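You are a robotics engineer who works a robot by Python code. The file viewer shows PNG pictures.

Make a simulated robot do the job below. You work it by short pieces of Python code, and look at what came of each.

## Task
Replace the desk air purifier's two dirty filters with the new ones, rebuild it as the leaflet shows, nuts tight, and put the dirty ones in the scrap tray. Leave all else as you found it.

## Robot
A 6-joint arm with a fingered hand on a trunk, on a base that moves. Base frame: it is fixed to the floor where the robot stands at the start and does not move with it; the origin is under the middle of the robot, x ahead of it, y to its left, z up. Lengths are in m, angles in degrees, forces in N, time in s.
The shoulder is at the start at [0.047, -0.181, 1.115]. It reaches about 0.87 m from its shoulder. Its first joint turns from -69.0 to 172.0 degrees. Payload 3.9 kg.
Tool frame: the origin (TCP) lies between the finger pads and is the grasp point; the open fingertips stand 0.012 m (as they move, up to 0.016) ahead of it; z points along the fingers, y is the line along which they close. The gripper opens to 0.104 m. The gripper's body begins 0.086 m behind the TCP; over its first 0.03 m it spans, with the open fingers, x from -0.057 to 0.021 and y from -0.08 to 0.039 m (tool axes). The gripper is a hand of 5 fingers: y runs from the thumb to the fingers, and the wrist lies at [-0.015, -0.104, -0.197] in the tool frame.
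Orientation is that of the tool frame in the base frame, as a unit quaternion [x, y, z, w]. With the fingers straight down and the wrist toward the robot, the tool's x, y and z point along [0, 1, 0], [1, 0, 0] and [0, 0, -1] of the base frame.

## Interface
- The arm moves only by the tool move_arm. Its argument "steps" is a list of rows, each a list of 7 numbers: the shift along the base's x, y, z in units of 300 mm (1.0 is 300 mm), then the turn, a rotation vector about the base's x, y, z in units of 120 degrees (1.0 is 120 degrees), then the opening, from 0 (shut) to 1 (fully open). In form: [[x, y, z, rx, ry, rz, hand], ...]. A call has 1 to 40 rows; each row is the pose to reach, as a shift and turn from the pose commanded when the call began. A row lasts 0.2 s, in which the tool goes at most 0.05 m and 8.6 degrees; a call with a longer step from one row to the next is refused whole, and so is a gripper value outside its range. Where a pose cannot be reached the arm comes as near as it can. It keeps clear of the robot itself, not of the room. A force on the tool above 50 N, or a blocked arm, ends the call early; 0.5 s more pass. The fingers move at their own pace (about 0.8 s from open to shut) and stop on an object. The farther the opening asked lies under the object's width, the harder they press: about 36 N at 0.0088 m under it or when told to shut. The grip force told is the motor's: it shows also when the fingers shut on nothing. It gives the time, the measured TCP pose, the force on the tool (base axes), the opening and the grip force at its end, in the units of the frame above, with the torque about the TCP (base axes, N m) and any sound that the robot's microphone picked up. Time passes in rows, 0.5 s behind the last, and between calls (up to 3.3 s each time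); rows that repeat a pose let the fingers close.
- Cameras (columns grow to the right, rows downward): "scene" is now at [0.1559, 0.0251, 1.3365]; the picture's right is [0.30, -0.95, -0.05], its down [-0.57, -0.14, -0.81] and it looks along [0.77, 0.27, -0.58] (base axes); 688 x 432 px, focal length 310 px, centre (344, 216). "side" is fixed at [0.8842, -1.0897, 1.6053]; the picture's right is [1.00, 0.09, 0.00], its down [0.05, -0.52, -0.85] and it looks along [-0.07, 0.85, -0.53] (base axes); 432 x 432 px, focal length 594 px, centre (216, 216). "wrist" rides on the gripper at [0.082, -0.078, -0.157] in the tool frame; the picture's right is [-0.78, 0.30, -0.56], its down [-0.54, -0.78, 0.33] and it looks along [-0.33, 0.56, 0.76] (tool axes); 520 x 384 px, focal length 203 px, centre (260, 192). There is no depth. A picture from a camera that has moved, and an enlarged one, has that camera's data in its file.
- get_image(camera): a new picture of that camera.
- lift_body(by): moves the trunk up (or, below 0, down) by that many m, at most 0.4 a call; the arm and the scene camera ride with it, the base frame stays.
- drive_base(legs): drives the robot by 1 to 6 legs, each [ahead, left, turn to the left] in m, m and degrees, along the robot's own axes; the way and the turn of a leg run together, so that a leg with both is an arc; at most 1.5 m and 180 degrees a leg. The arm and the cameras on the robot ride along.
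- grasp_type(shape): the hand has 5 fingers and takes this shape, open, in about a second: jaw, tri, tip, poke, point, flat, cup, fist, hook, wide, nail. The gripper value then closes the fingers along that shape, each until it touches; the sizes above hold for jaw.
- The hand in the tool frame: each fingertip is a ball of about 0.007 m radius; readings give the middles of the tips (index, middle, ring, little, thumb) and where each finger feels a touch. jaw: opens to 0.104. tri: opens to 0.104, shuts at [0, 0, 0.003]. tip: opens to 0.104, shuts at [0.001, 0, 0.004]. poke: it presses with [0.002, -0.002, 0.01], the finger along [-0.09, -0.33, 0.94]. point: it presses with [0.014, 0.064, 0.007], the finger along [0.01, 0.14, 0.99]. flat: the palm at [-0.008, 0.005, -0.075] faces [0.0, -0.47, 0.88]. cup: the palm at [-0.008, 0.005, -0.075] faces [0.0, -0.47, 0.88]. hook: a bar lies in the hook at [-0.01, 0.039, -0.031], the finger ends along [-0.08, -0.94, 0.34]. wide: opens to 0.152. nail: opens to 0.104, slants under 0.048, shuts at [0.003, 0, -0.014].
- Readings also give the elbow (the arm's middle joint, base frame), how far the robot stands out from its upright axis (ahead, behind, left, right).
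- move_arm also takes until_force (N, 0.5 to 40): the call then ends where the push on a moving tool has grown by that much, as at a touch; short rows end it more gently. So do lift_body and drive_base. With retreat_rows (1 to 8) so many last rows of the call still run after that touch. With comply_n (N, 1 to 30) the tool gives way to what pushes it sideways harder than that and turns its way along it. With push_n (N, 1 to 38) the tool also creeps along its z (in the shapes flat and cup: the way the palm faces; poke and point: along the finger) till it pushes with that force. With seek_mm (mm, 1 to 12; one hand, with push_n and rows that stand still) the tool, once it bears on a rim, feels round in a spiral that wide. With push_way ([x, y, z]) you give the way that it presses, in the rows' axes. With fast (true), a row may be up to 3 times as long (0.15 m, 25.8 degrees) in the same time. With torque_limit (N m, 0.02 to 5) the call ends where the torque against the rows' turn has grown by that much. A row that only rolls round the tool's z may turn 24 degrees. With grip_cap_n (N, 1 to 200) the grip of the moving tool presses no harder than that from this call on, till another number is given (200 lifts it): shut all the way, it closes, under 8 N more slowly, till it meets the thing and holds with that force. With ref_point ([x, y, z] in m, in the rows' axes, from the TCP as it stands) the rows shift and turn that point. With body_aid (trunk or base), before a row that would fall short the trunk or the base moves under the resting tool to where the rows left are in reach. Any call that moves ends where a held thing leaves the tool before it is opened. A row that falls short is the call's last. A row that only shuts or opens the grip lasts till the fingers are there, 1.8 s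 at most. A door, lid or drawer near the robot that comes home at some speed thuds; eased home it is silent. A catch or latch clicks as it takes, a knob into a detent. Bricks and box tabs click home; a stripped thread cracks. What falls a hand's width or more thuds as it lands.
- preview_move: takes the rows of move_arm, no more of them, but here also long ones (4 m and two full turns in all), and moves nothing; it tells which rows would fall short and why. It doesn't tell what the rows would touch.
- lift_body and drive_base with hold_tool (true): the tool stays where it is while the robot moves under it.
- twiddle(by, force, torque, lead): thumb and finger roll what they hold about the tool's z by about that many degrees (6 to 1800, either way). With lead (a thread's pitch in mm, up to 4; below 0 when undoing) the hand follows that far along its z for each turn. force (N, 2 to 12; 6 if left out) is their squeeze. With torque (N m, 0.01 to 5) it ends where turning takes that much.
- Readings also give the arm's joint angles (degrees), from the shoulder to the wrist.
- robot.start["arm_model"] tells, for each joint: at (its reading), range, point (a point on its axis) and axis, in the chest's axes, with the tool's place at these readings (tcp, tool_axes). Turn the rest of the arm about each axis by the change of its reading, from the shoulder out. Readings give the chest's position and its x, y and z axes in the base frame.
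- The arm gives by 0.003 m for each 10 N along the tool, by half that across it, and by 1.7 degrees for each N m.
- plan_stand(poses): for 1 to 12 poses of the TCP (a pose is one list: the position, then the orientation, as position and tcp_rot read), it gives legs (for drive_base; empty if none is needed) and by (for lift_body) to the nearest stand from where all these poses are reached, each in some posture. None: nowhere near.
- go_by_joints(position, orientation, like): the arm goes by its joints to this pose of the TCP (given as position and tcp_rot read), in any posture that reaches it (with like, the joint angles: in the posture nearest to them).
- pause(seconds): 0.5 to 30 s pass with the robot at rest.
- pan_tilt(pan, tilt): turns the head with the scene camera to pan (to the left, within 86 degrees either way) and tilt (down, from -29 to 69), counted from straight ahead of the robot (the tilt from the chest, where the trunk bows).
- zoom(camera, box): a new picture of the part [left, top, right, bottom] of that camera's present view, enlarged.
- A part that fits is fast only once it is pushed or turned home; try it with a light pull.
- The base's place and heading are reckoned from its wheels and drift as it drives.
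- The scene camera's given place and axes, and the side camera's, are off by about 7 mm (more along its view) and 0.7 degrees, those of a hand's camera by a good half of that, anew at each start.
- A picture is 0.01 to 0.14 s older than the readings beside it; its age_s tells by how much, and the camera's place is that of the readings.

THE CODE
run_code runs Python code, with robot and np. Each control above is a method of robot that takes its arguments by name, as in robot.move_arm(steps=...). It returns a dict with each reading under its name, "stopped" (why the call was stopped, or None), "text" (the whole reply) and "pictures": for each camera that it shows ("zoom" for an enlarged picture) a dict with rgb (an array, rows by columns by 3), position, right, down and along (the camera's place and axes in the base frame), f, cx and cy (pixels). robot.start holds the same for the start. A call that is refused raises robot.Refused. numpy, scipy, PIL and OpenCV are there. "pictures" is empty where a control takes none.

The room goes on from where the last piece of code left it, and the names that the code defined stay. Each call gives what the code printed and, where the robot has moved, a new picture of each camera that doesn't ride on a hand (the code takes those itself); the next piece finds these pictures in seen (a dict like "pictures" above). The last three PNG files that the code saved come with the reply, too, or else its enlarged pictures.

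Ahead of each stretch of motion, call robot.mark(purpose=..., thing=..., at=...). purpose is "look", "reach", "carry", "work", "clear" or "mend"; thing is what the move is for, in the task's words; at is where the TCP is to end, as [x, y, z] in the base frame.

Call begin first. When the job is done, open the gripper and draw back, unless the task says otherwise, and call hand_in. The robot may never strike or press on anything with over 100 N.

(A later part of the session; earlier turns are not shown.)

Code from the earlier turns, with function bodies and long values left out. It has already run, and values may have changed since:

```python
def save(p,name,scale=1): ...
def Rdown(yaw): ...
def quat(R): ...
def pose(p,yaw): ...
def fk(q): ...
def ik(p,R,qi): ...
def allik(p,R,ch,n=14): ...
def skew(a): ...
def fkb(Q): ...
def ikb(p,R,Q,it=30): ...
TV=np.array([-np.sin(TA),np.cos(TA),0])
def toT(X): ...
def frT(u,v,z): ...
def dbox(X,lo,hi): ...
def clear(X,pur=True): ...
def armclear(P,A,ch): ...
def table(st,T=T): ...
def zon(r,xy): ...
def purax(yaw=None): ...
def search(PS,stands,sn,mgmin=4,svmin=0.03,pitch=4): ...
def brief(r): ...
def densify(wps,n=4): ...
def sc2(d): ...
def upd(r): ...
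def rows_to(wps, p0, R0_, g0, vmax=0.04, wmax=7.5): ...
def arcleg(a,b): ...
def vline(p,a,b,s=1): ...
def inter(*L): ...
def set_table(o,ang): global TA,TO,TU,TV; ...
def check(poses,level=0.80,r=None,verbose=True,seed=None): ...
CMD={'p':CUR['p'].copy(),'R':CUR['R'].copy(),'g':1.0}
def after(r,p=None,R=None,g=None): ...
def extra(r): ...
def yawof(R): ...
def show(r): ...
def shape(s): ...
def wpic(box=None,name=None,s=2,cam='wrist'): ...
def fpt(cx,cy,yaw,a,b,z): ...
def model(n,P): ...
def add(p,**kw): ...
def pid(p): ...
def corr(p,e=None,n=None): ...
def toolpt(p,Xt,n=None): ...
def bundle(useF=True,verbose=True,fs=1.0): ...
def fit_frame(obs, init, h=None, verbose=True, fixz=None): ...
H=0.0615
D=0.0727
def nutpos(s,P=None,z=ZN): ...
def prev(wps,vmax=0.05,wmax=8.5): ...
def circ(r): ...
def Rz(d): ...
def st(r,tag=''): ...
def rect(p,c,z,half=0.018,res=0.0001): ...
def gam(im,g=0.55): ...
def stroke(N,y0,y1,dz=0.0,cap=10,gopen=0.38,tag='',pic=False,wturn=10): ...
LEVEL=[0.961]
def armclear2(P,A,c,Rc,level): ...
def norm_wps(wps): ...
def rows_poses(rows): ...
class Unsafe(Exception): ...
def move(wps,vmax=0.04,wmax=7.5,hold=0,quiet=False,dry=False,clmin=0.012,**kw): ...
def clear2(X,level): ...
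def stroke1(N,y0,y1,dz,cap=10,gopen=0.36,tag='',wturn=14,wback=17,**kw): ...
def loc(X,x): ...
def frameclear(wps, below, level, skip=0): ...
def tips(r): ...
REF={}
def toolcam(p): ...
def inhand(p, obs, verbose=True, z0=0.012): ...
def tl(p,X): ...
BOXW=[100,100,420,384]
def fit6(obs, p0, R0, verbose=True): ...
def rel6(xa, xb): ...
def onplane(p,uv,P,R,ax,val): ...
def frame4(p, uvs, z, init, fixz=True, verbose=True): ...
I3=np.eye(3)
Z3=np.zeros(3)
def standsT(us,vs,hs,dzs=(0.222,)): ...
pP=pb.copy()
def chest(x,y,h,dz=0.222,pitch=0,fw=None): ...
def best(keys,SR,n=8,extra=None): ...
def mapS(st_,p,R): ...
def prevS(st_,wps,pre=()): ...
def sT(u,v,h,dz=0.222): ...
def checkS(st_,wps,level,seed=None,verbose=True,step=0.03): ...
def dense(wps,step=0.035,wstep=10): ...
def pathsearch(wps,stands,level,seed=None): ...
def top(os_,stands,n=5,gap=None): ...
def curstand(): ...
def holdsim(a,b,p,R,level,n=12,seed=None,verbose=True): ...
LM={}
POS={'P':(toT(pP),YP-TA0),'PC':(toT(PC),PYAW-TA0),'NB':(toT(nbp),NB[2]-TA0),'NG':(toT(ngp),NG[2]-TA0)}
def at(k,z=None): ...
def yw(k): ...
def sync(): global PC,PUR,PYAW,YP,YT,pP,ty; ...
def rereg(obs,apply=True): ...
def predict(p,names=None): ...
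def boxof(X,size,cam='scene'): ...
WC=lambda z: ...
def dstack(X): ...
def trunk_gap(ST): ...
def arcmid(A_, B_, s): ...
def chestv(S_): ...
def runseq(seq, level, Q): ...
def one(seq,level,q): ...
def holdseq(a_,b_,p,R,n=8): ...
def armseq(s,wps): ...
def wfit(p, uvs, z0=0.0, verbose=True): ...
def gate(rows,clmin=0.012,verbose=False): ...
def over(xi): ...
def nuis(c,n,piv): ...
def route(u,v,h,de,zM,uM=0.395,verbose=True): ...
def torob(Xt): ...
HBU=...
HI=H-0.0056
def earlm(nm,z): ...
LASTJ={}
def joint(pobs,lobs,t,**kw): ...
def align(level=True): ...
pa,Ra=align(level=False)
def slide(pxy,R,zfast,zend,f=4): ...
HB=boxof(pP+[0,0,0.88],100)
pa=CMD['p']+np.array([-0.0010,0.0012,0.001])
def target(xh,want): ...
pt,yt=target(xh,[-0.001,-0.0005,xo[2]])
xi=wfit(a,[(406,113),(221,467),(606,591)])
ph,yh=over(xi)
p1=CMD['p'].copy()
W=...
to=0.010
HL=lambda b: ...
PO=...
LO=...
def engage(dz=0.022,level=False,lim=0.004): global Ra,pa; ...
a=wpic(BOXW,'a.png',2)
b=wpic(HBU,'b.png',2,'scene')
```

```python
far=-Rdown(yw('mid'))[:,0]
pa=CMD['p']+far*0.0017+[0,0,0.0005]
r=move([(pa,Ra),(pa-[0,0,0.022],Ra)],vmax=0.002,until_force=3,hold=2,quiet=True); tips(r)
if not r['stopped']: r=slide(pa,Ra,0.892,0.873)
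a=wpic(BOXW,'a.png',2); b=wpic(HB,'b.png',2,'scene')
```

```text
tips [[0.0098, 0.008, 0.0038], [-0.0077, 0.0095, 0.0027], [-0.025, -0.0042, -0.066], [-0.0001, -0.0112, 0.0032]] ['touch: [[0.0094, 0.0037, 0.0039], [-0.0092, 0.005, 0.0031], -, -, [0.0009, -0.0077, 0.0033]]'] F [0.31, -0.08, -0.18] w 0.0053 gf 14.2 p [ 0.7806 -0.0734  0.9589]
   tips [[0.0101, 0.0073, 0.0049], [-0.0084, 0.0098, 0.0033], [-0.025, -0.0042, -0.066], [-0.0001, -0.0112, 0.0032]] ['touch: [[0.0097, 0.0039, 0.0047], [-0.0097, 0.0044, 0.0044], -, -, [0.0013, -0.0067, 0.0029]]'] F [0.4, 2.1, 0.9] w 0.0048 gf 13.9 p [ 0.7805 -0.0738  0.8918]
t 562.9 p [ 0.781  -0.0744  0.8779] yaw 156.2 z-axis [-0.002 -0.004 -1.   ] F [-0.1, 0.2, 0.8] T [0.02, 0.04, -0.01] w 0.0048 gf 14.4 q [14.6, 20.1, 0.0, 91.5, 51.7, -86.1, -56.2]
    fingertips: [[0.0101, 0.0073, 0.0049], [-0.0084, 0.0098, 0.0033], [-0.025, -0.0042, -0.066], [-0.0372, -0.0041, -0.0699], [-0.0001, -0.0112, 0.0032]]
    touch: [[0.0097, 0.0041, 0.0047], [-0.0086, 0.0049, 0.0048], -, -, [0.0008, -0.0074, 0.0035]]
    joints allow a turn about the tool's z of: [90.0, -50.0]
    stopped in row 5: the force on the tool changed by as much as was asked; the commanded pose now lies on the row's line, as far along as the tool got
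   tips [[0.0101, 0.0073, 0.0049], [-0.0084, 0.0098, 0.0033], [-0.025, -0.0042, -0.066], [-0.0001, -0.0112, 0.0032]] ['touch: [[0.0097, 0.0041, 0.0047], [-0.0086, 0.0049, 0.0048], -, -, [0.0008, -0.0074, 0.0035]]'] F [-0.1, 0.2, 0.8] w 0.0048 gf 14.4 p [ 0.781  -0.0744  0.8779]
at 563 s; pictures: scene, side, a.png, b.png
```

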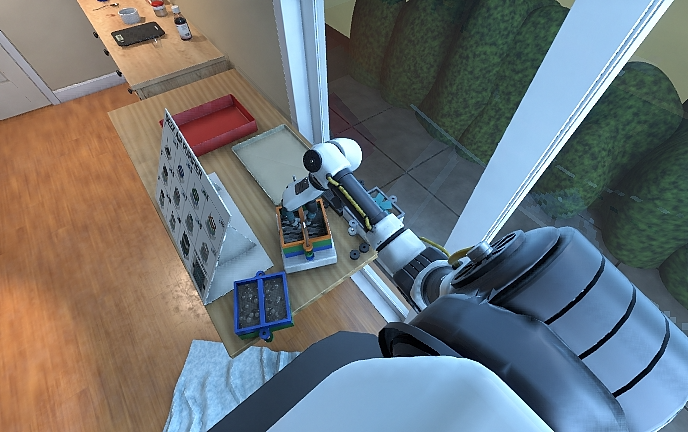

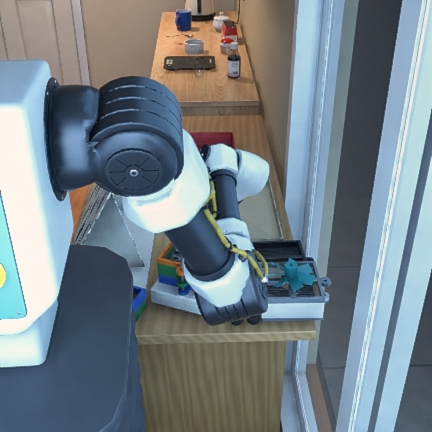

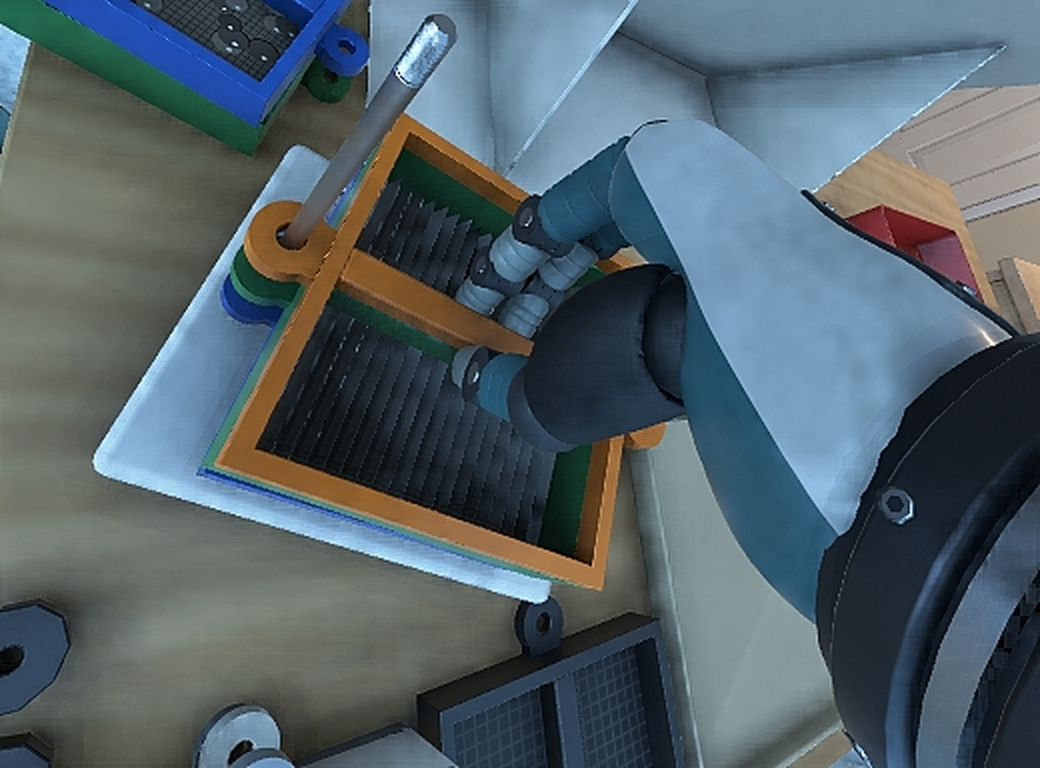

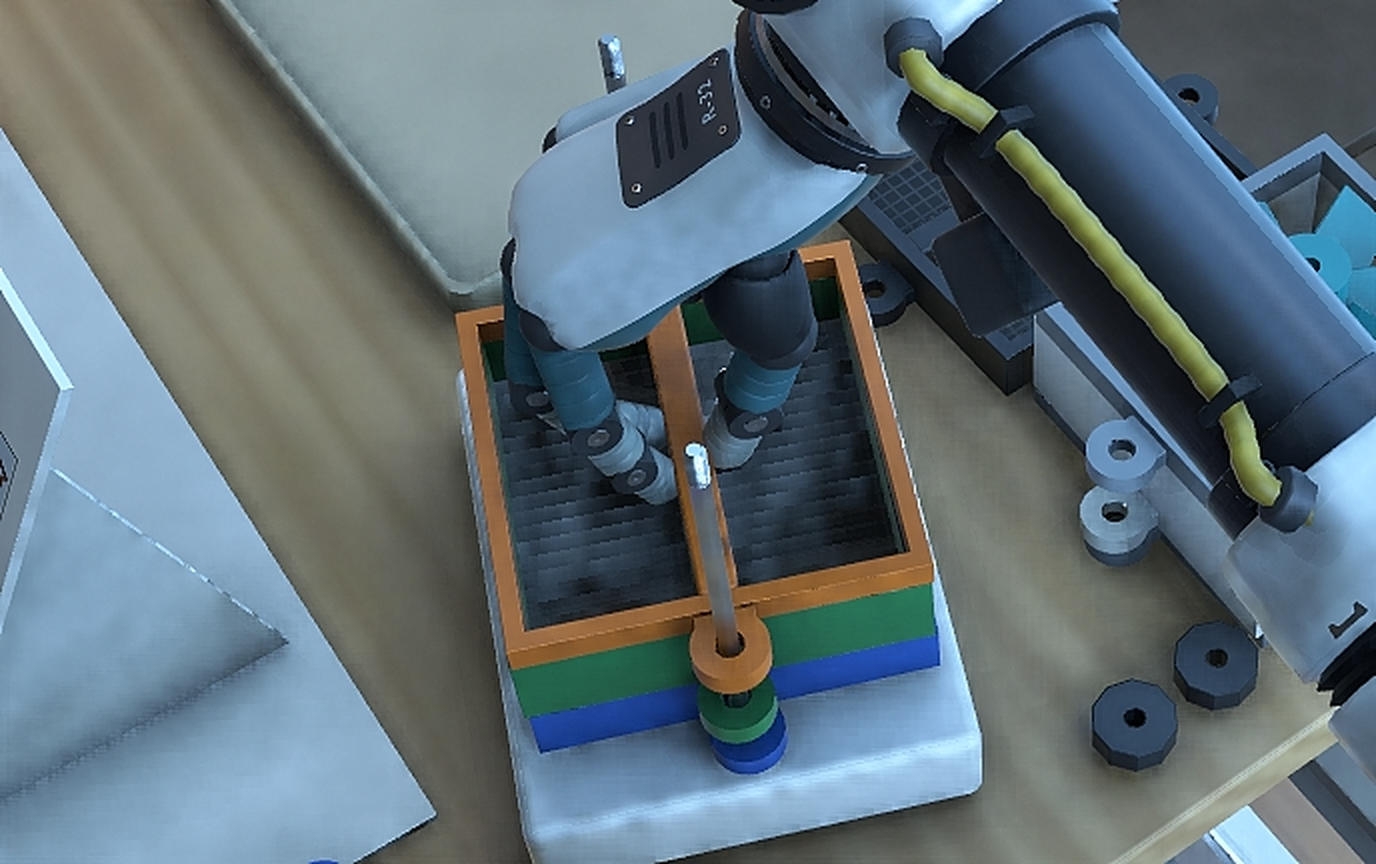

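```python
LEVEL[0]=0.881
pc_=CMD['p'].copy()
robot.mark(purpose='clear',thing='orange gasket',at=[pc_[0],pc_[1],0.99])
r=move([(pc_,CMD['R'],0.28)],quiet=True); tips(r)
r=move([(pc_+[0,0,0.03],157),(pc_*[1,1,0]+[0,0,0.975],157)],vmax=0.035,quiet=True)
po=at('black',0); yo=yw('black')
robot.mark(purpose='reach',thing='black carbon filter',at=[po[0],po[1],0.80])
W=[(frT(0.325,0.16,0.997),150),(frT(0.41,0.19,0.993),122),(frT(0.475,0.22,0.93),97),(po+[0,0,0.85],yo),(po+[0,0,0.818],yo)]
r=move(W,vmax=0.04); tips(r)
a=wpic(BOXW,'a.png',2); HR=wpic(boxof(frT(0.33,0.16,0.89),100),'b.png',2,'scene')
```

```text
tips [[0.0086, 0.0228, 0.0039], [-0.0099, 0.0222, 0.0043], [-0.0243, -0.0081, -0.0557], [0.0001, -0.0222, 0.0026]] [] F [0.14, 0.17, 0.45] w 0.0294 gf 0.1 p [ 0.7809 -0.0745  0.8777]
t 568.8 p [0.9637 0.014  0.8175] yaw 93.3 z-axis [ 0.002 -0.004 -1.   ] F [0.0, 0.7, 0.5] T [0.03, 0.01, -0.01] w 0.0294 gf 0.0 q [22.5, 25.2, 0.0, 59.7, 30.8, -48.5, -13.2]
    fingertips: [[0.0086, 0.0228, 0.0039], [-0.0099, 0.0222, 0.0043], [-0.0251, -0.0071, -0.0555], [-0.0361, -0.0081, -0.0616], [0.0001, -0.0222, 0.0026]]
    joints allow a turn about the tool's z of: [90.0, -30.0]
   tips [[0.0086, 0.0228, 0.0039], [-0.0099, 0.0222, 0.0043], [-0.0251, -0.0071, -0.0555], [0.0001, -0.0222, 0.0026]] [] F [0.0, 0.7, 0.5] w 0.0294 gf 0.0 p [0.9637 0.014  0.8175]
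at 569 s; pictures: scene, side, a.png, b.png
```

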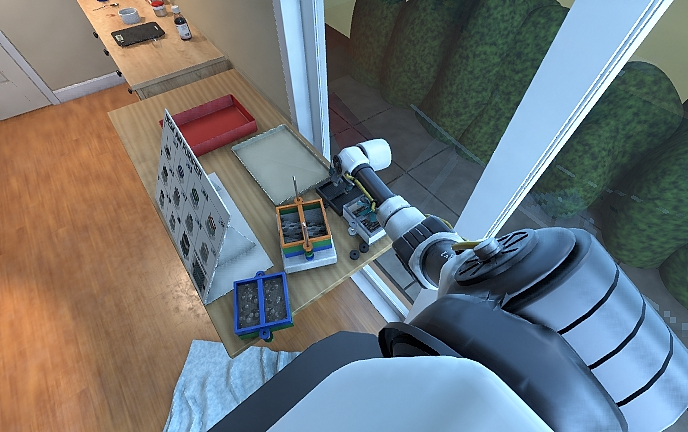

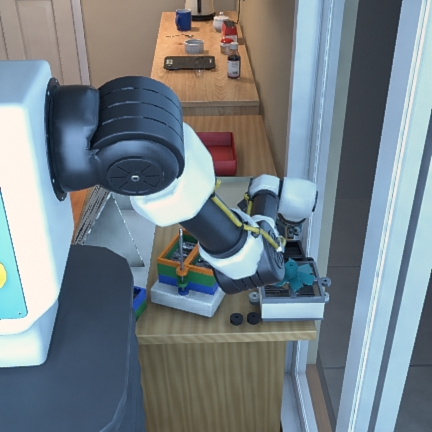

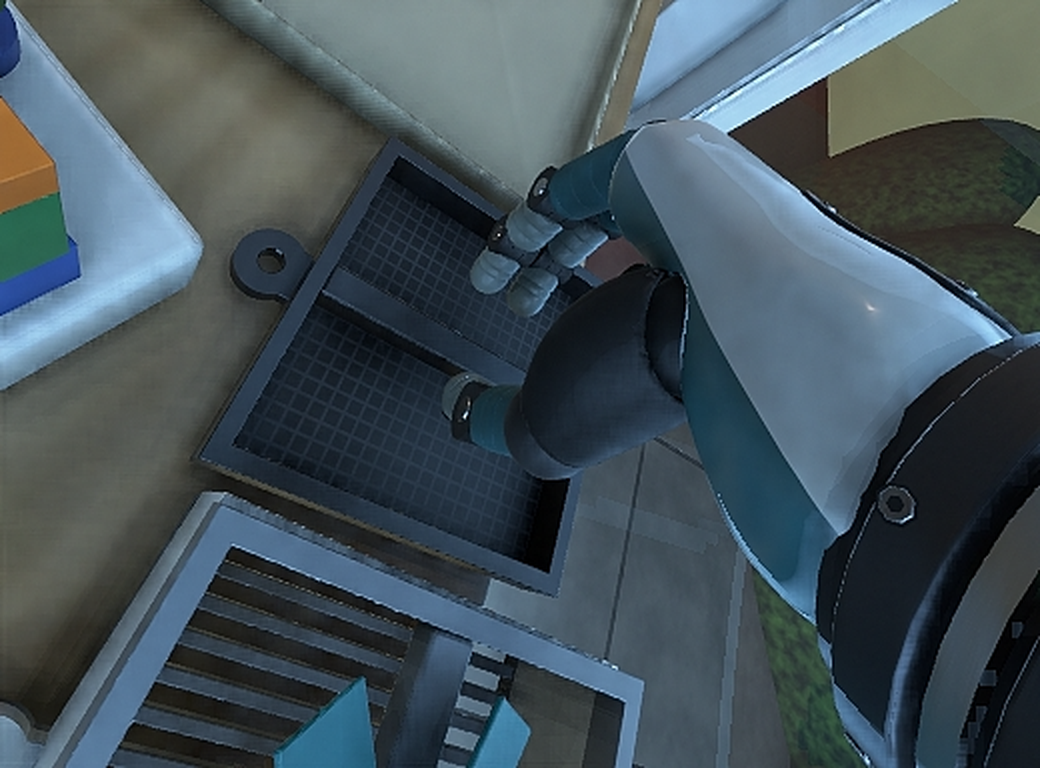

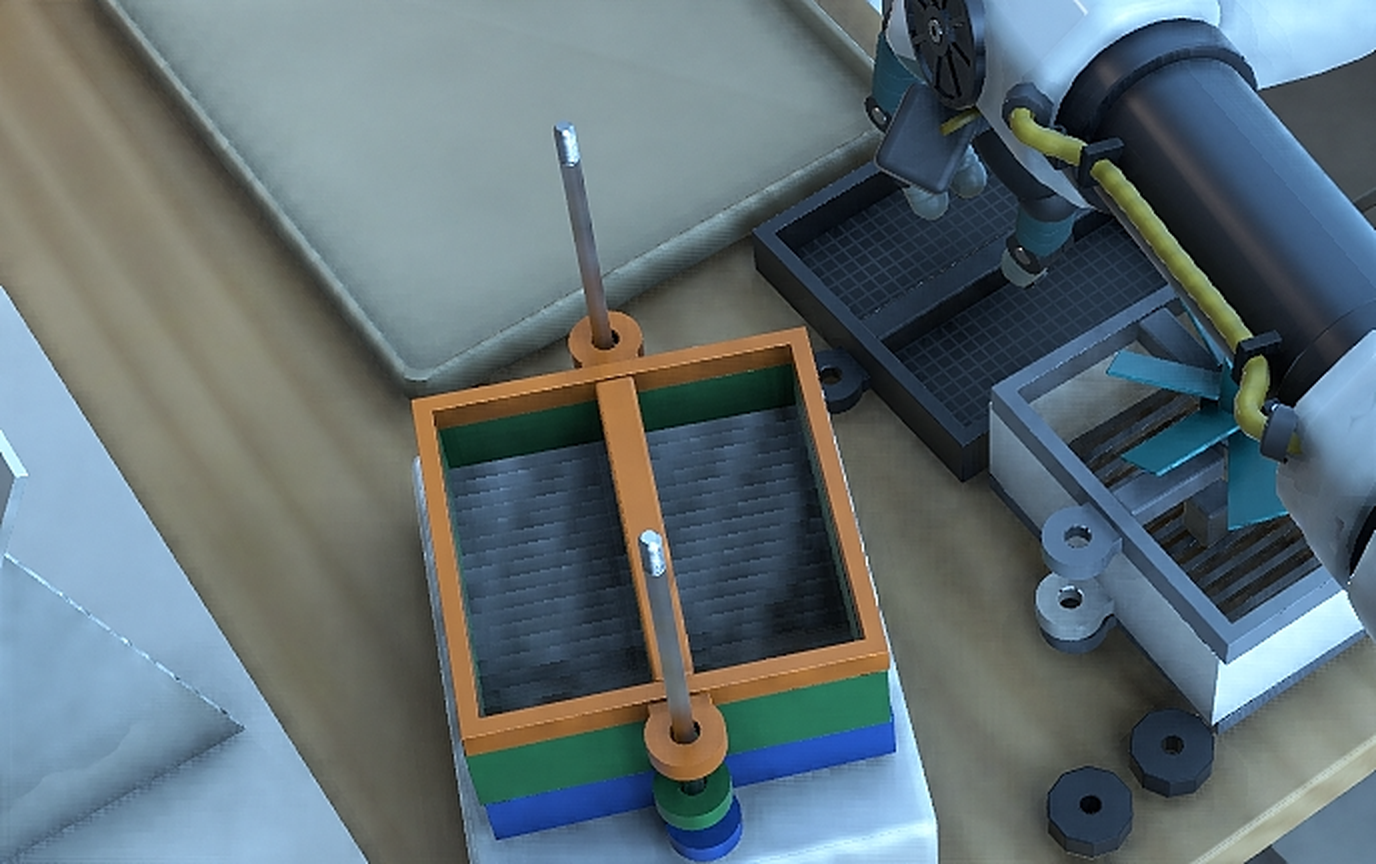

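```python
def tops(p,uvs,z):
    for nm,uv in zip(('top_nl','top_nr','top_fr','top_fl'),uvs):
        if uv is not None: LM[nm]=toT(onplane(p,uv,Z3,I3,2,z))
for z in (0.9745,0.977):
    print(z,toT(onplane(HR,(564,127),Z3,I3,2,z)).round(4),toT(onplane(HR,(650,536),Z3,I3,2,z)).round(4))
print(LM['rod_far'],LM['rod_near'])
x4=frame4(HR,[(464,739),(888,650),(805,327),(412,401)],0.8805,[pP[0],pP[1],160],False)
x4=frame4(HR,[(464,739),(888,650),(805,327),(412,401)],0.8805,[pP[0],pP[1],160],True); print(POS['mid'])
print('holes',toT(onplane(HR,(686,734),Z3,I3,2,0.880)).round(4),toT(onplane(HR,(606,340),Z3,I3,2,0.880)).round(4))
xo=wfit(REF['black_on'],[(419,107),(209,437),(593,594)])
xh=wfit(a,[(390,137),(203,455),(555,596)],0.015)
pt,yt=target(xh,[-0.001,-0.0015,xo[2]]); print(pt,yt,po)
pt[2]=0.8008
r=move([(pt,yt,0.28)],vmax=0.005,until_force=2.5,quiet=True); tips(r)
pz=CMD['p'].copy()
if r['stopped']: pz[2]+=0.001
r=move([(pz,yt,0.0)],hold=3,grip_cap_n=14,quiet=True); tips(r)
a=wpic(BOXW,'a.png',2)
```

```text
0.9745 [0.3322 0.2165 0.9745] [0.2752 0.0834 0.9745]
0.977 [0.3312 0.2143 0.977 ] [0.2745 0.0818 0.977 ]
[0.3325 0.2154 0.9745] [0.2756 0.0824 0.9745]
[  0.7834  -0.0726 160.068    0.878 ] table [0.3044 0.15  ] res [-0.4 -0.5  1.   0.5 -1.1  0.2  0.4 -0.2]
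[  0.7828  -0.0742 160.0683   0.8805] table [0.3037 0.1485] res [-1.1  0.1  2.   0.8 -0.5 -0.6 -0.4 -0.7]
(array([0.3039, 0.1487, 0.    ]), np.float64(156.8088021353999))
holes [0.274  0.0802 0.88  ] [0.332  0.2138 0.88  ]
tool mm [ 0.4 -0.6 -2.7] deg -0.2 res [-3.6 -1.8  3.1 -1.1 -1.   3. ]
tool mm [-0.6 -2.8 17.5] deg -0.9 res [ 1.3  1.2 -1.6  0.2  0.8 -1.3]
[0.9637 0.0133 0.7979] 94.26056178860948 [0.964  0.0147 0.    ]
   tips [[0.0086, 0.0228, 0.0039], [-0.0099, 0.0222, 0.0043], [-0.0251, -0.0071, -0.0555], [0.0001, -0.0222, 0.0026]] [] F [0.0, -1.1, 0.1] w 0.0294 gf 0.0 p [0.9624 0.0137 0.7999]
   tips [[0.0077, 0.0091, 0.0039], [-0.0087, 0.0098, 0.0035], [-0.0254, -0.0053, -0.0653], [0.0002, -0.0135, 0.0028]] ['touch: [[0.0077, 0.0049, 0.0041], [-0.0091, 0.0038, 0.0049], -, -, [-0.0008, -0.0072, 0.0032]]'] F [-0.06, 0.05, 0.14] w 0.0077 gf 13.8 p [0.9624 0.0151 0.7992]
at 573 s; pictures: scene, side, a.png
```

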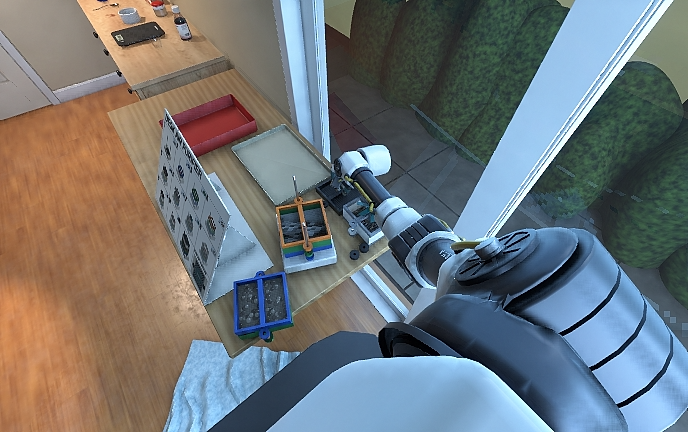

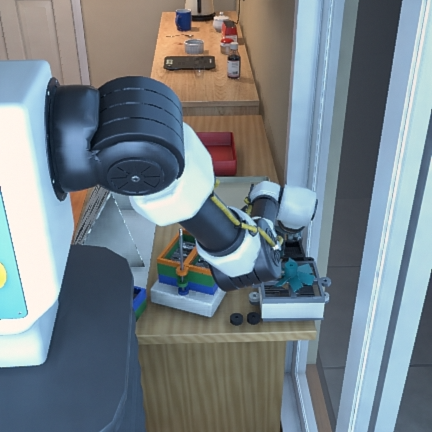

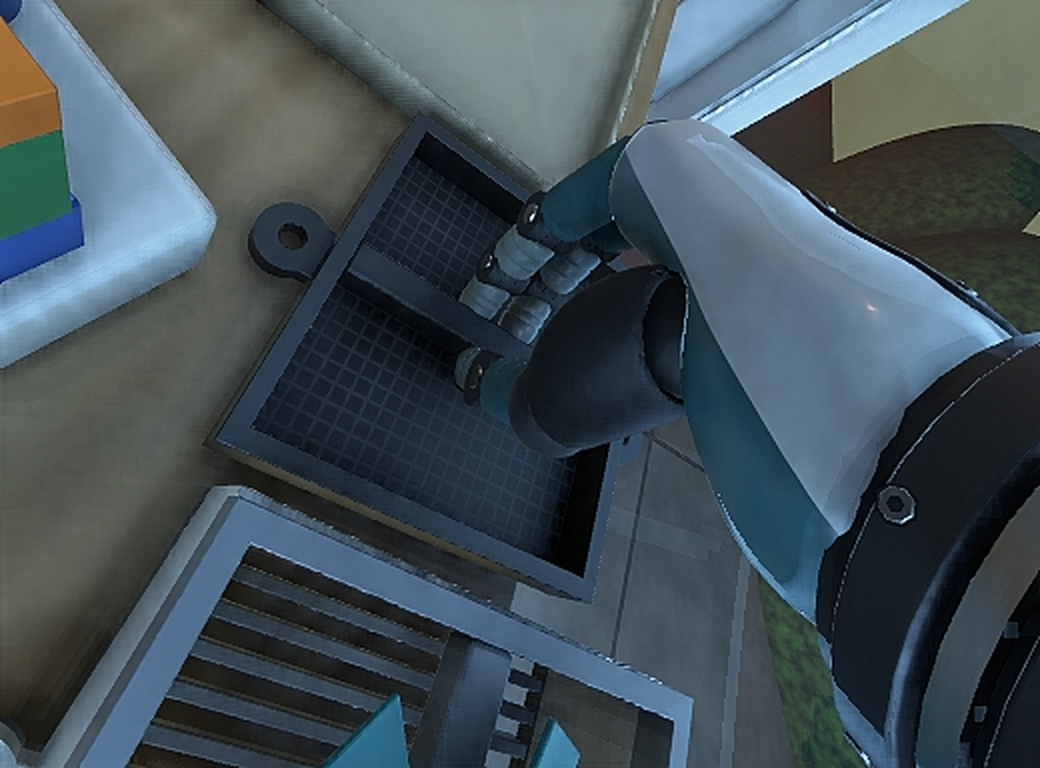

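```python
tops(HR,[(464,739),(888,650),(805,327),(412,401)],0.8795)
for s_ in ('near','far'): LM['rod_'+s_][2]=0.9755
xi=wfit(a,[(420,112),(216,438),(594,603)])
ph,yh=over(xi); ph=ph+far*0.001; print(ph,yh)
robot.mark(purpose='carry',thing='black carbon filter',at=[ph[0],ph[1],0.90])
p1=CMD['p'].copy()
W=[(p1+[0,0,0.015]+TV*0.001,yt),(p1+[0,0,0.065]+TV*0.005,yt),(frT(0.478,0.228,0.965),96),(frT(0.455,0.222,1.0),100),(frT(0.39,0.185,1.007),123),(ph+[0,0,1.007],yh),(ph+[0,0,1.0005],yh)]
print(frameclear(W,0.0195,0.881))
if move(W,vmax=0.03,wmax=6,dry=True):
    r=move(W,vmax=0.03,wmax=6,hold=2); tips(r)
    a=wpic(BOXW,'a.png',2); b=wpic(HBU,'b.png',2,'scene'); c=wpic([150,190,230,270],'c.png',2,'side')
```

```text
tool mm [-1.5 -1.4 -2.1] deg 0.4 res [ 0.5 -1.3  0.6  0.8 -1.3  0. ]
[ 0.7816 -0.074   0.    ] 160.5684614280131
0.008520779536667942
True err 0.0000 cl 0.044 mg 15.1 sv 0.073 | every row is in reach 21 rows
t 577.9 p [ 0.7809 -0.0731  1.0023] yaw 160.6 z-axis [ 0.002  0.001 -1.   ] F [-0.3, 0.8, -0.5] T [-0.01, 0.0, 0.0] w 0.0076 gf 13.5 q [20.5, 26.6, 0.0, 105.4, 60.8, -99.8, -44.7]
    mean force: [-0.09, 0.14, -1.51]
    fingertips: [[0.0077, 0.0091, 0.0039], [-0.0087, 0.0098, 0.0035], [-0.0254, -0.0053, -0.0653], [-0.0372, -0.0046, -0.07], [0.0002, -0.012, 0.0039]]
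    touch: [[0.0079, 0.0039, 0.0036], [-0.0085, 0.005, 0.004], -, -, [-0.0001, -0.0064, 0.0033]]
    joints allow a turn about the tool's z of: [110.0, -20.0]
   tips [[0.0077, 0.0091, 0.0039], [-0.0087, 0.0098, 0.0035], [-0.0254, -0.0053, -0.0653], [0.0002, -0.012, 0.0039]] ['touch: [[0.0079, 0.0039, 0.0036], [-0.0085, 0.005, 0.004], -, -, [-0.0001, -0.0064, 0.0033]]'] F [-0.09, 0.14, -1.51] w 0.0076 gf 13.5 p [ 0.7809 -0.0731  1.0023]
at 578 s; pictures: scene, side, a.png, b.png, c.png
```

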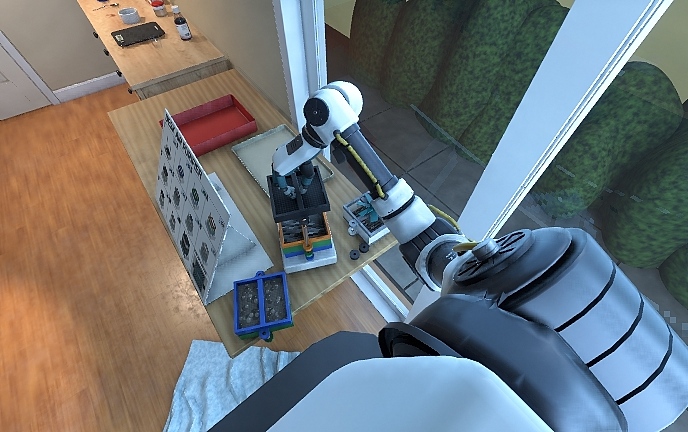

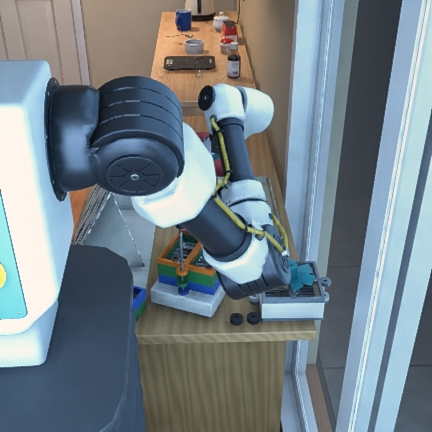

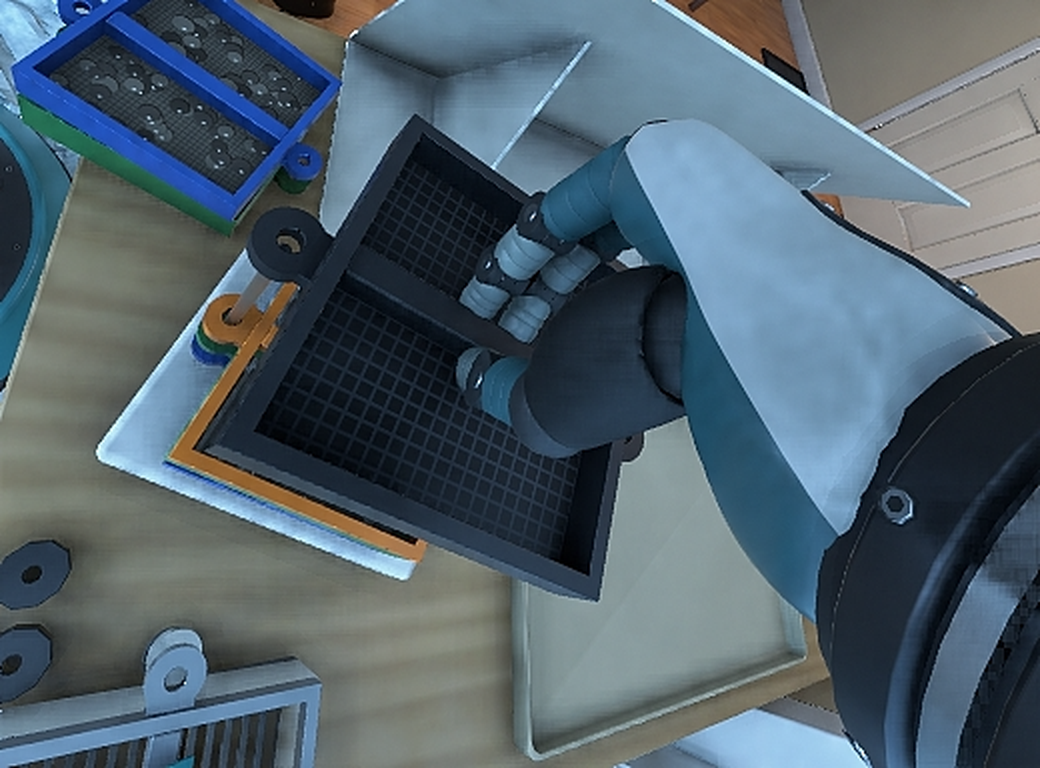

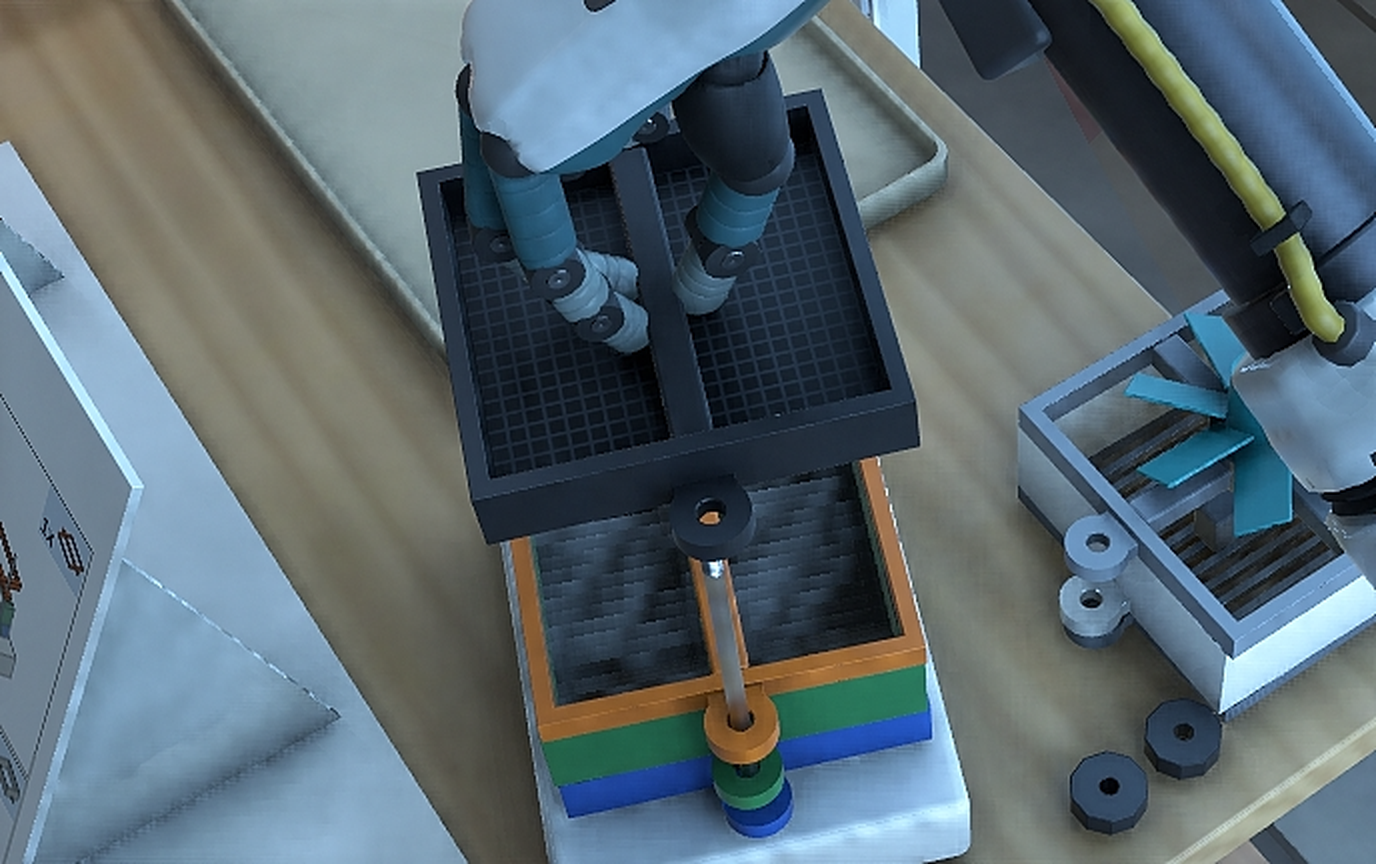

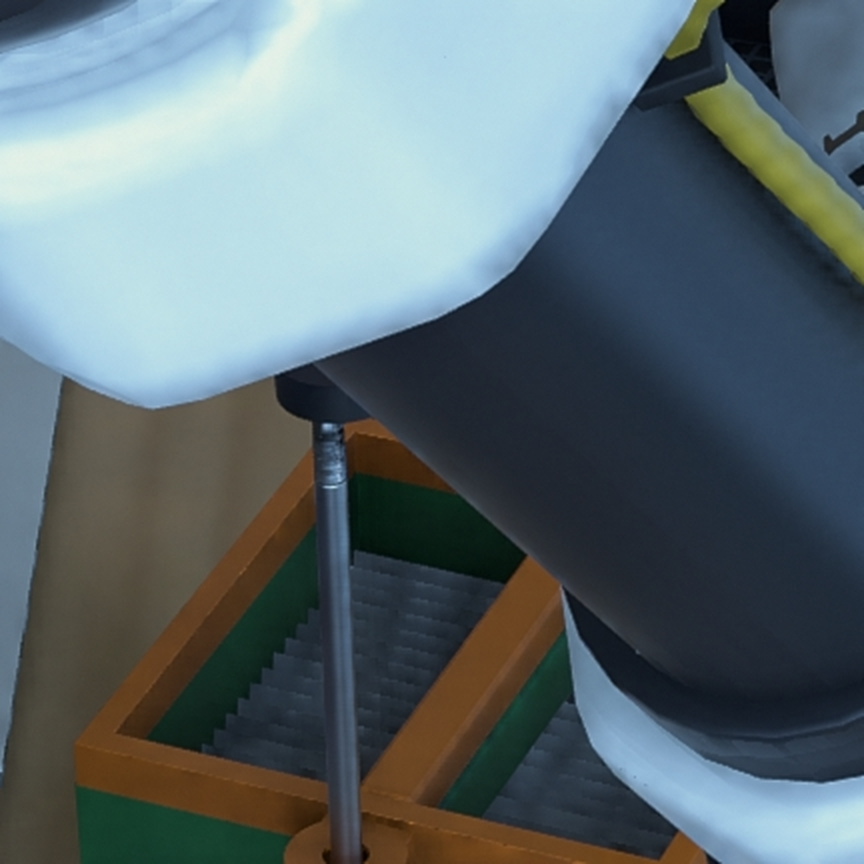

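```python
import inspect
print({k:np.round(v,4) for k,v in LM.items()})
print({k:(np.round(v[0],4),v[1]) for k,v in POS.items()})
print(BOXW,HB,HBU,H,HI,D)
save(a,'a.png',2);save(b,'b.png',2);save(c,'c.png',2)
```

```text
{'foot_near': array([0.192 , 0.1363, 0.783 ]), 'foot_far': array([0.2072, 0.5535, 0.783 ]), 'nut1': array([0.3827, 0.0284, 0.7945]), 'nut2': array([0.4172, 0.0297, 0.7945]), 'mount_fl': array([0.4371, 0.1513, 0.839 ]), 'mount_nl': array([0.4369, 0.0319, 0.839 ]), 'orange_fl': array([0.4322, 0.2845, 0.8125]), 'orange_fr': array([0.5555, 0.2805, 0.8125]), 'leaf_top': array([0.1512, 0.1358, 1.047 ]), 'rod_near': array([0.2756, 0.0824, 0.9755]), 'foot_front': array([0.0037, 0.1435, 0.783 ]), 'corner': array([ 0.0016, -0.0032,  0.78  ]), 'rod_far': array([0.3325, 0.2154, 0.9755]), 'foot_rf': array([0.3325, 0.2154, 0.819 ]), 'foot_rn': array([0.2756, 0.0824, 0.819 ]), 'thr_near': array([0.2756, 0.0824, 0.962 ]), 'thr_far': array([0.3325, 0.2154, 0.962 ]), 'ear_blue': array([0.2756, 0.0824, 0.827 ]), 'ear_green': array([0.2756, 0.0824, 0.8485]), 'top_nl': array([0.2234, 0.1167, 0.8795]), 'top_nr': array([0.336 , 0.0688, 0.8795]), 'top_fr': array([0.3849, 0.1811, 0.8795]), 'top_fl': array([0.2717, 0.2297, 0.8795])}
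{'P': (array([0.3038, 0.1477, 0.    ]), np.float64(156.75)), 'PC': (array([0.3038, 0.1496, 0.    ]), np.float64(-23.25)), 'NB': (array([0.4043, 0.379 , 0.    ]), np.float64(90.44216230626958)), 'NG': (array([0.39  , 0.5364, 0.    ]), np.float64(90.14451202510963)), 'grille': (array([0.4981, 0.0901, 0.8   ]), np.float64(90.0)), 'shroud': (array([0.4992, 0.0938, 0.8202]), np.float64(88.55710693906792)), 'mount': (array([0.4956, 0.0906, 0.834 ]), np.float64(88.92072211830333)), 'black': (array([0.4898, 0.2267, 0.8001]), np.float64(90.06946032200587)), 'orange': (array([0.491 , 0.2235, 0.8104]), np.float64(89.7215548573449)), 'nut1': (array([0.3837, 0.0267, 0.7928]), np.float64(93.4)), 'nut2': (array([0.4161, 0.0316, 0.7942]), np.float64(90.4)), 'pB': (array([0.49  , 0.2245, 0.    ]), 90.0), 'dgreen': (array([0.1147, 0.0482, 0.8056]), np.float64(156.60020542171253)), 'dblue': (array([0.1184, 0.0462, 0.8296]), np.float64(156.75983344134914)), 'mid': (array([0.3039, 0.1487, 0.    ]), np.float64(156.8088021353999))}
[100, 100, 420, 384] [253, 171, 353, 271] [246, 154, 356, 264] 0.0615 0.0559 0.0727
at 578 s; pictures: a.png, b.png, c.png
```

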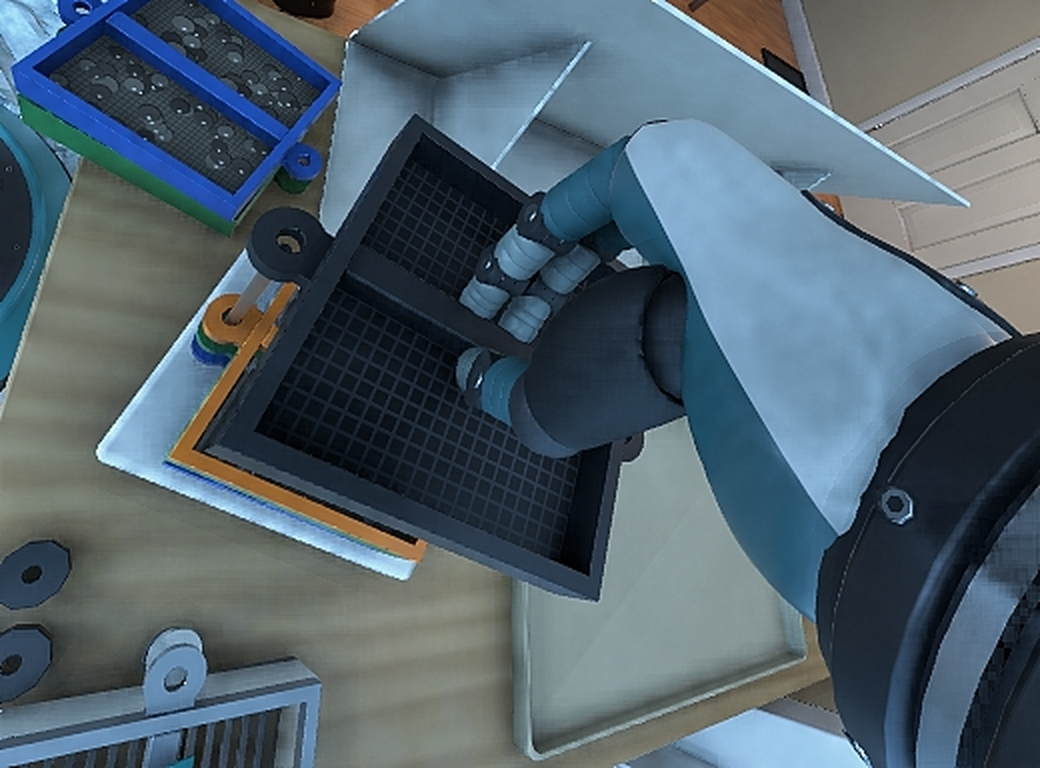

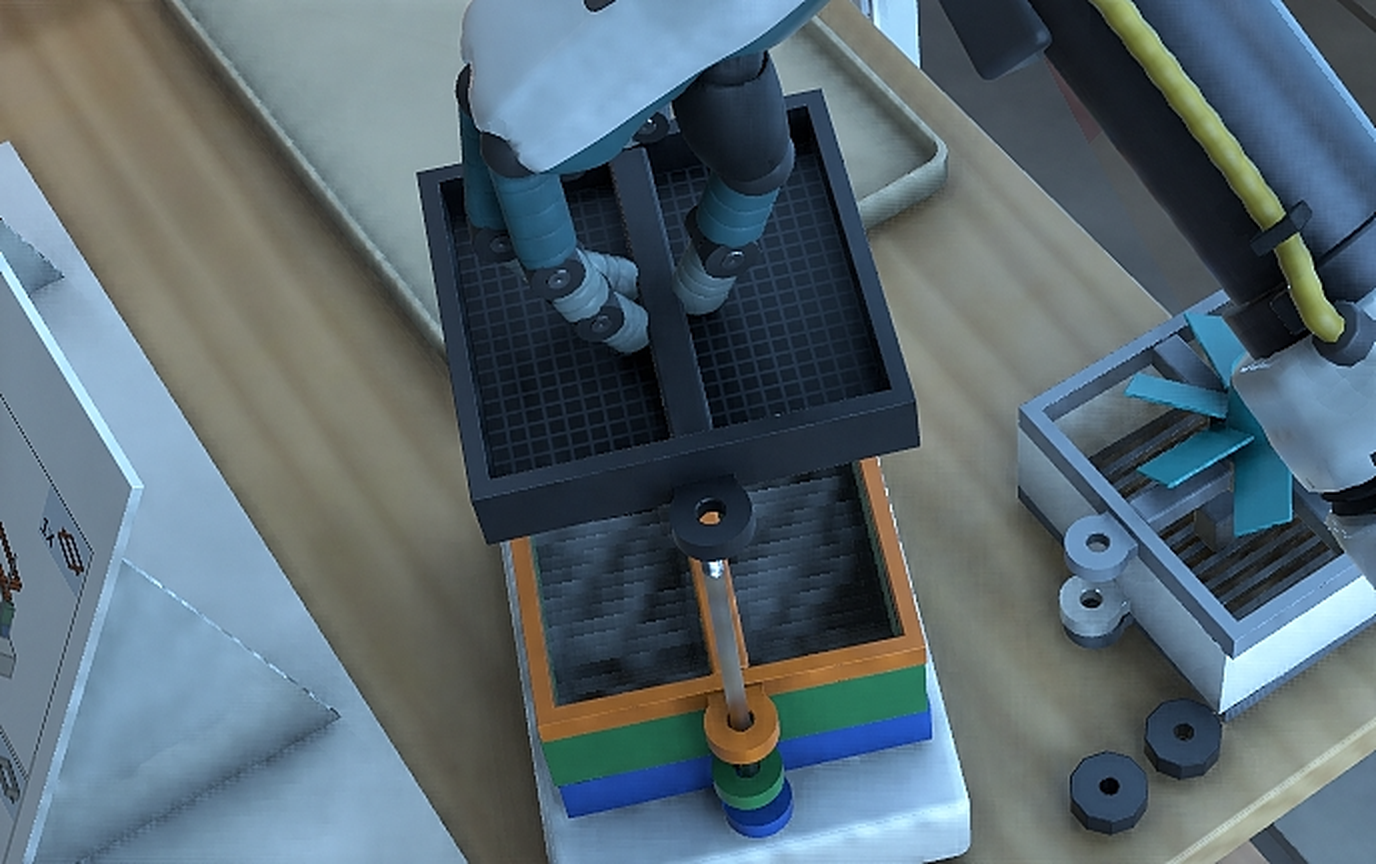

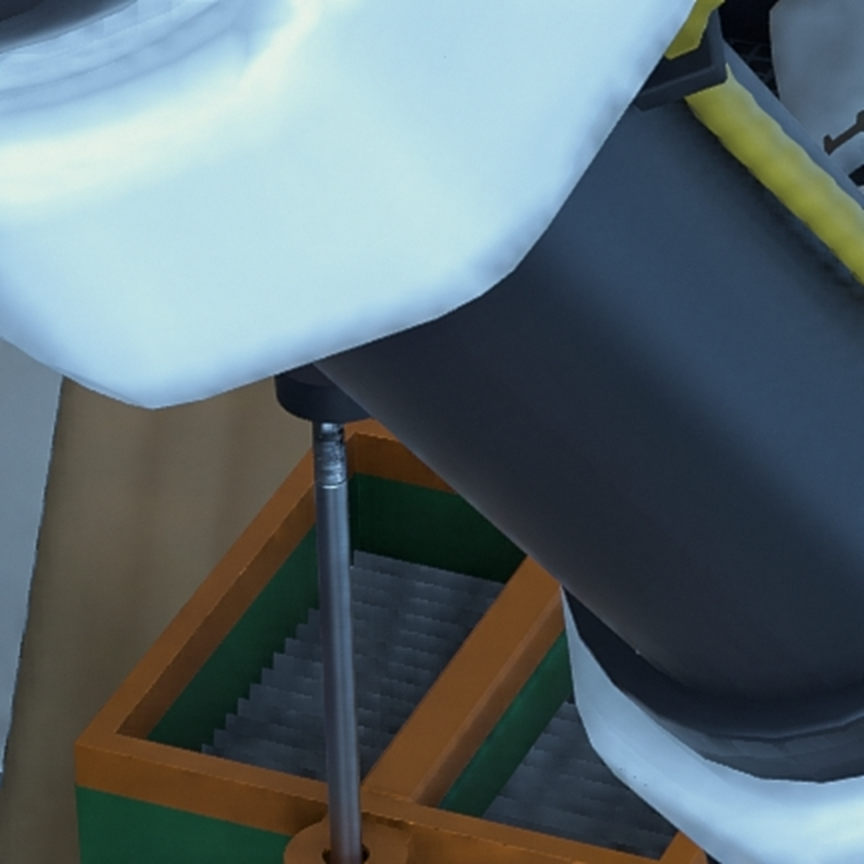

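```python
t=0.0225
PO=[(b,(H,H,0),(472,500)),(b,(H,-H,0),(915,400)),(b,(-H,-H,0),(821,89)),(b,(-H,H,0),(417,173)),(b,(H,H,t),(486,543)),(b,(H,-H,t),(919,446)),(b,(D,0,0.0145),(711,511)),
    (a,(H,H,0),(416,114)),(a,(HI,-HI,0),(255,429)),(a,(H,-H,t),(207,451)),(a,(-H,-H,0),(598,602)),(a,(D,0,0.0145),(289,241))]
predict(a);predict(b)
LO=[(a,'top_nr',(173,456)),(a,'top_fr',(420,558)),(a,'nut1',(32,573)),(a,'nut2',(11,663)),(a,'mount_fl',(320,685)),
    (b,'nut1',(1109,786)),(b,'nut2',(1184,732)),(b,'mount_fl',(1021,407)),(b,'mount_nl',(1234,632)),(b,'top_nl',(540,728)),(b,'top_nr',(925,648)),
    (HR,'rod_far',(564,127)),(HR,'rod_near',(650,536))]
joint(PO,LO,t)
```

```text
{'foot_near': (313, 247), 'foot_far': (700, 333), 'nut1': (30, 580), 'nut2': (9, 672), 'mount_fl': (320, 691), 'orange_fl': (520, 622), 'rod_near': (280, 256), 'foot_front': (347, 43), 'rod_far': (595, 440), 'foot_rf': (431, 456), 'foot_rn': (213, 347), 'thr_near': (271, 268), 'thr_far': (575, 442), 'ear_blue': (215, 344), 'ear_green': (221, 336), 'top_nl': (319, 234), 'top_nr': (170, 462), 'top_fr': (418, 567), 'top_fl': (500, 345)}
{'foot_far': (11, 141), 'nut1': (1110, 786), 'nut2': (1185, 731), 'mount_fl': (1021, 406), 'mount_nl': (1234, 630), 'orange_fl': (807, 238), 'orange_fr': (1061, 108), 'leaf_top': (140, 486), 'rod_near': (711, 541), 'rod_far': (633, 169), 'foot_rf': (686, 464), 'foot_rn': (758, 807), 'thr_near': (716, 568), 'thr_far': (638, 199), 'ear_blue': (756, 796), 'ear_green': (750, 764), 'top_nl': (539, 726), 'top_nr': (925, 645), 'top_fr': (849, 352), 'top_fl': (492, 419)}
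res [[-0.4, -0.5], [0.1, -0.6], [-0.2, -0.3], [-0.1, -0.5], [1.5, 1.7], [0.5, 0.7], [-0.4, 0.2], [0.1, 0.0], [-0.1, 0.6], [-0.7, -0.4], [-0.2, -0.5], [2.2, 0.1], [-0.8, -0.7], [-0.4, 2.7], [0.1, -0.0], [0.2, 0.7], [0.9, -0.5], [0.4, 0.7], [0.5, 0.0], [-0.2, 0.1], [-0.5, -0.6], [-1.0, -0.3], [-0.8, -0.9], [0.6, 0.5], [0.4, 0.3]]
in hand mm [-1.5 -2.4 -1.1] deg [ 1.5 -0.1 -0.5] world tilt [ 1.6 -0.3]
rod-hole near [-2.2 -0.4 -5.1] far [ 0.  -1.9 -5.6] shift [-1.1 -1.2 -5.4] yaw -1.03
at 578 s; pictures: none, as the robot has not moved
```

```python
a2=wpic([165,165,225,225],'a.png',2); b2=wpic([290,205,320,240],'b.png',2,'scene')
print(a2['rgb'].shape,b2['rgb'].shape); predict(a2); predict(b2)
```

```text
(384, 520, 3) (432, 688, 3)
{'foot_near': (375, 341), 'rod_near': (216, 380), 'thr_near': (174, 439), 'top_nl': (404, 280)}
{'rod_near': (664, 443), 'foot_rf': (585, 201), 'thr_near': (678, 528), 'top_nr': (1335, 770)}
at 578 s; pictures: a.png, b.png
```

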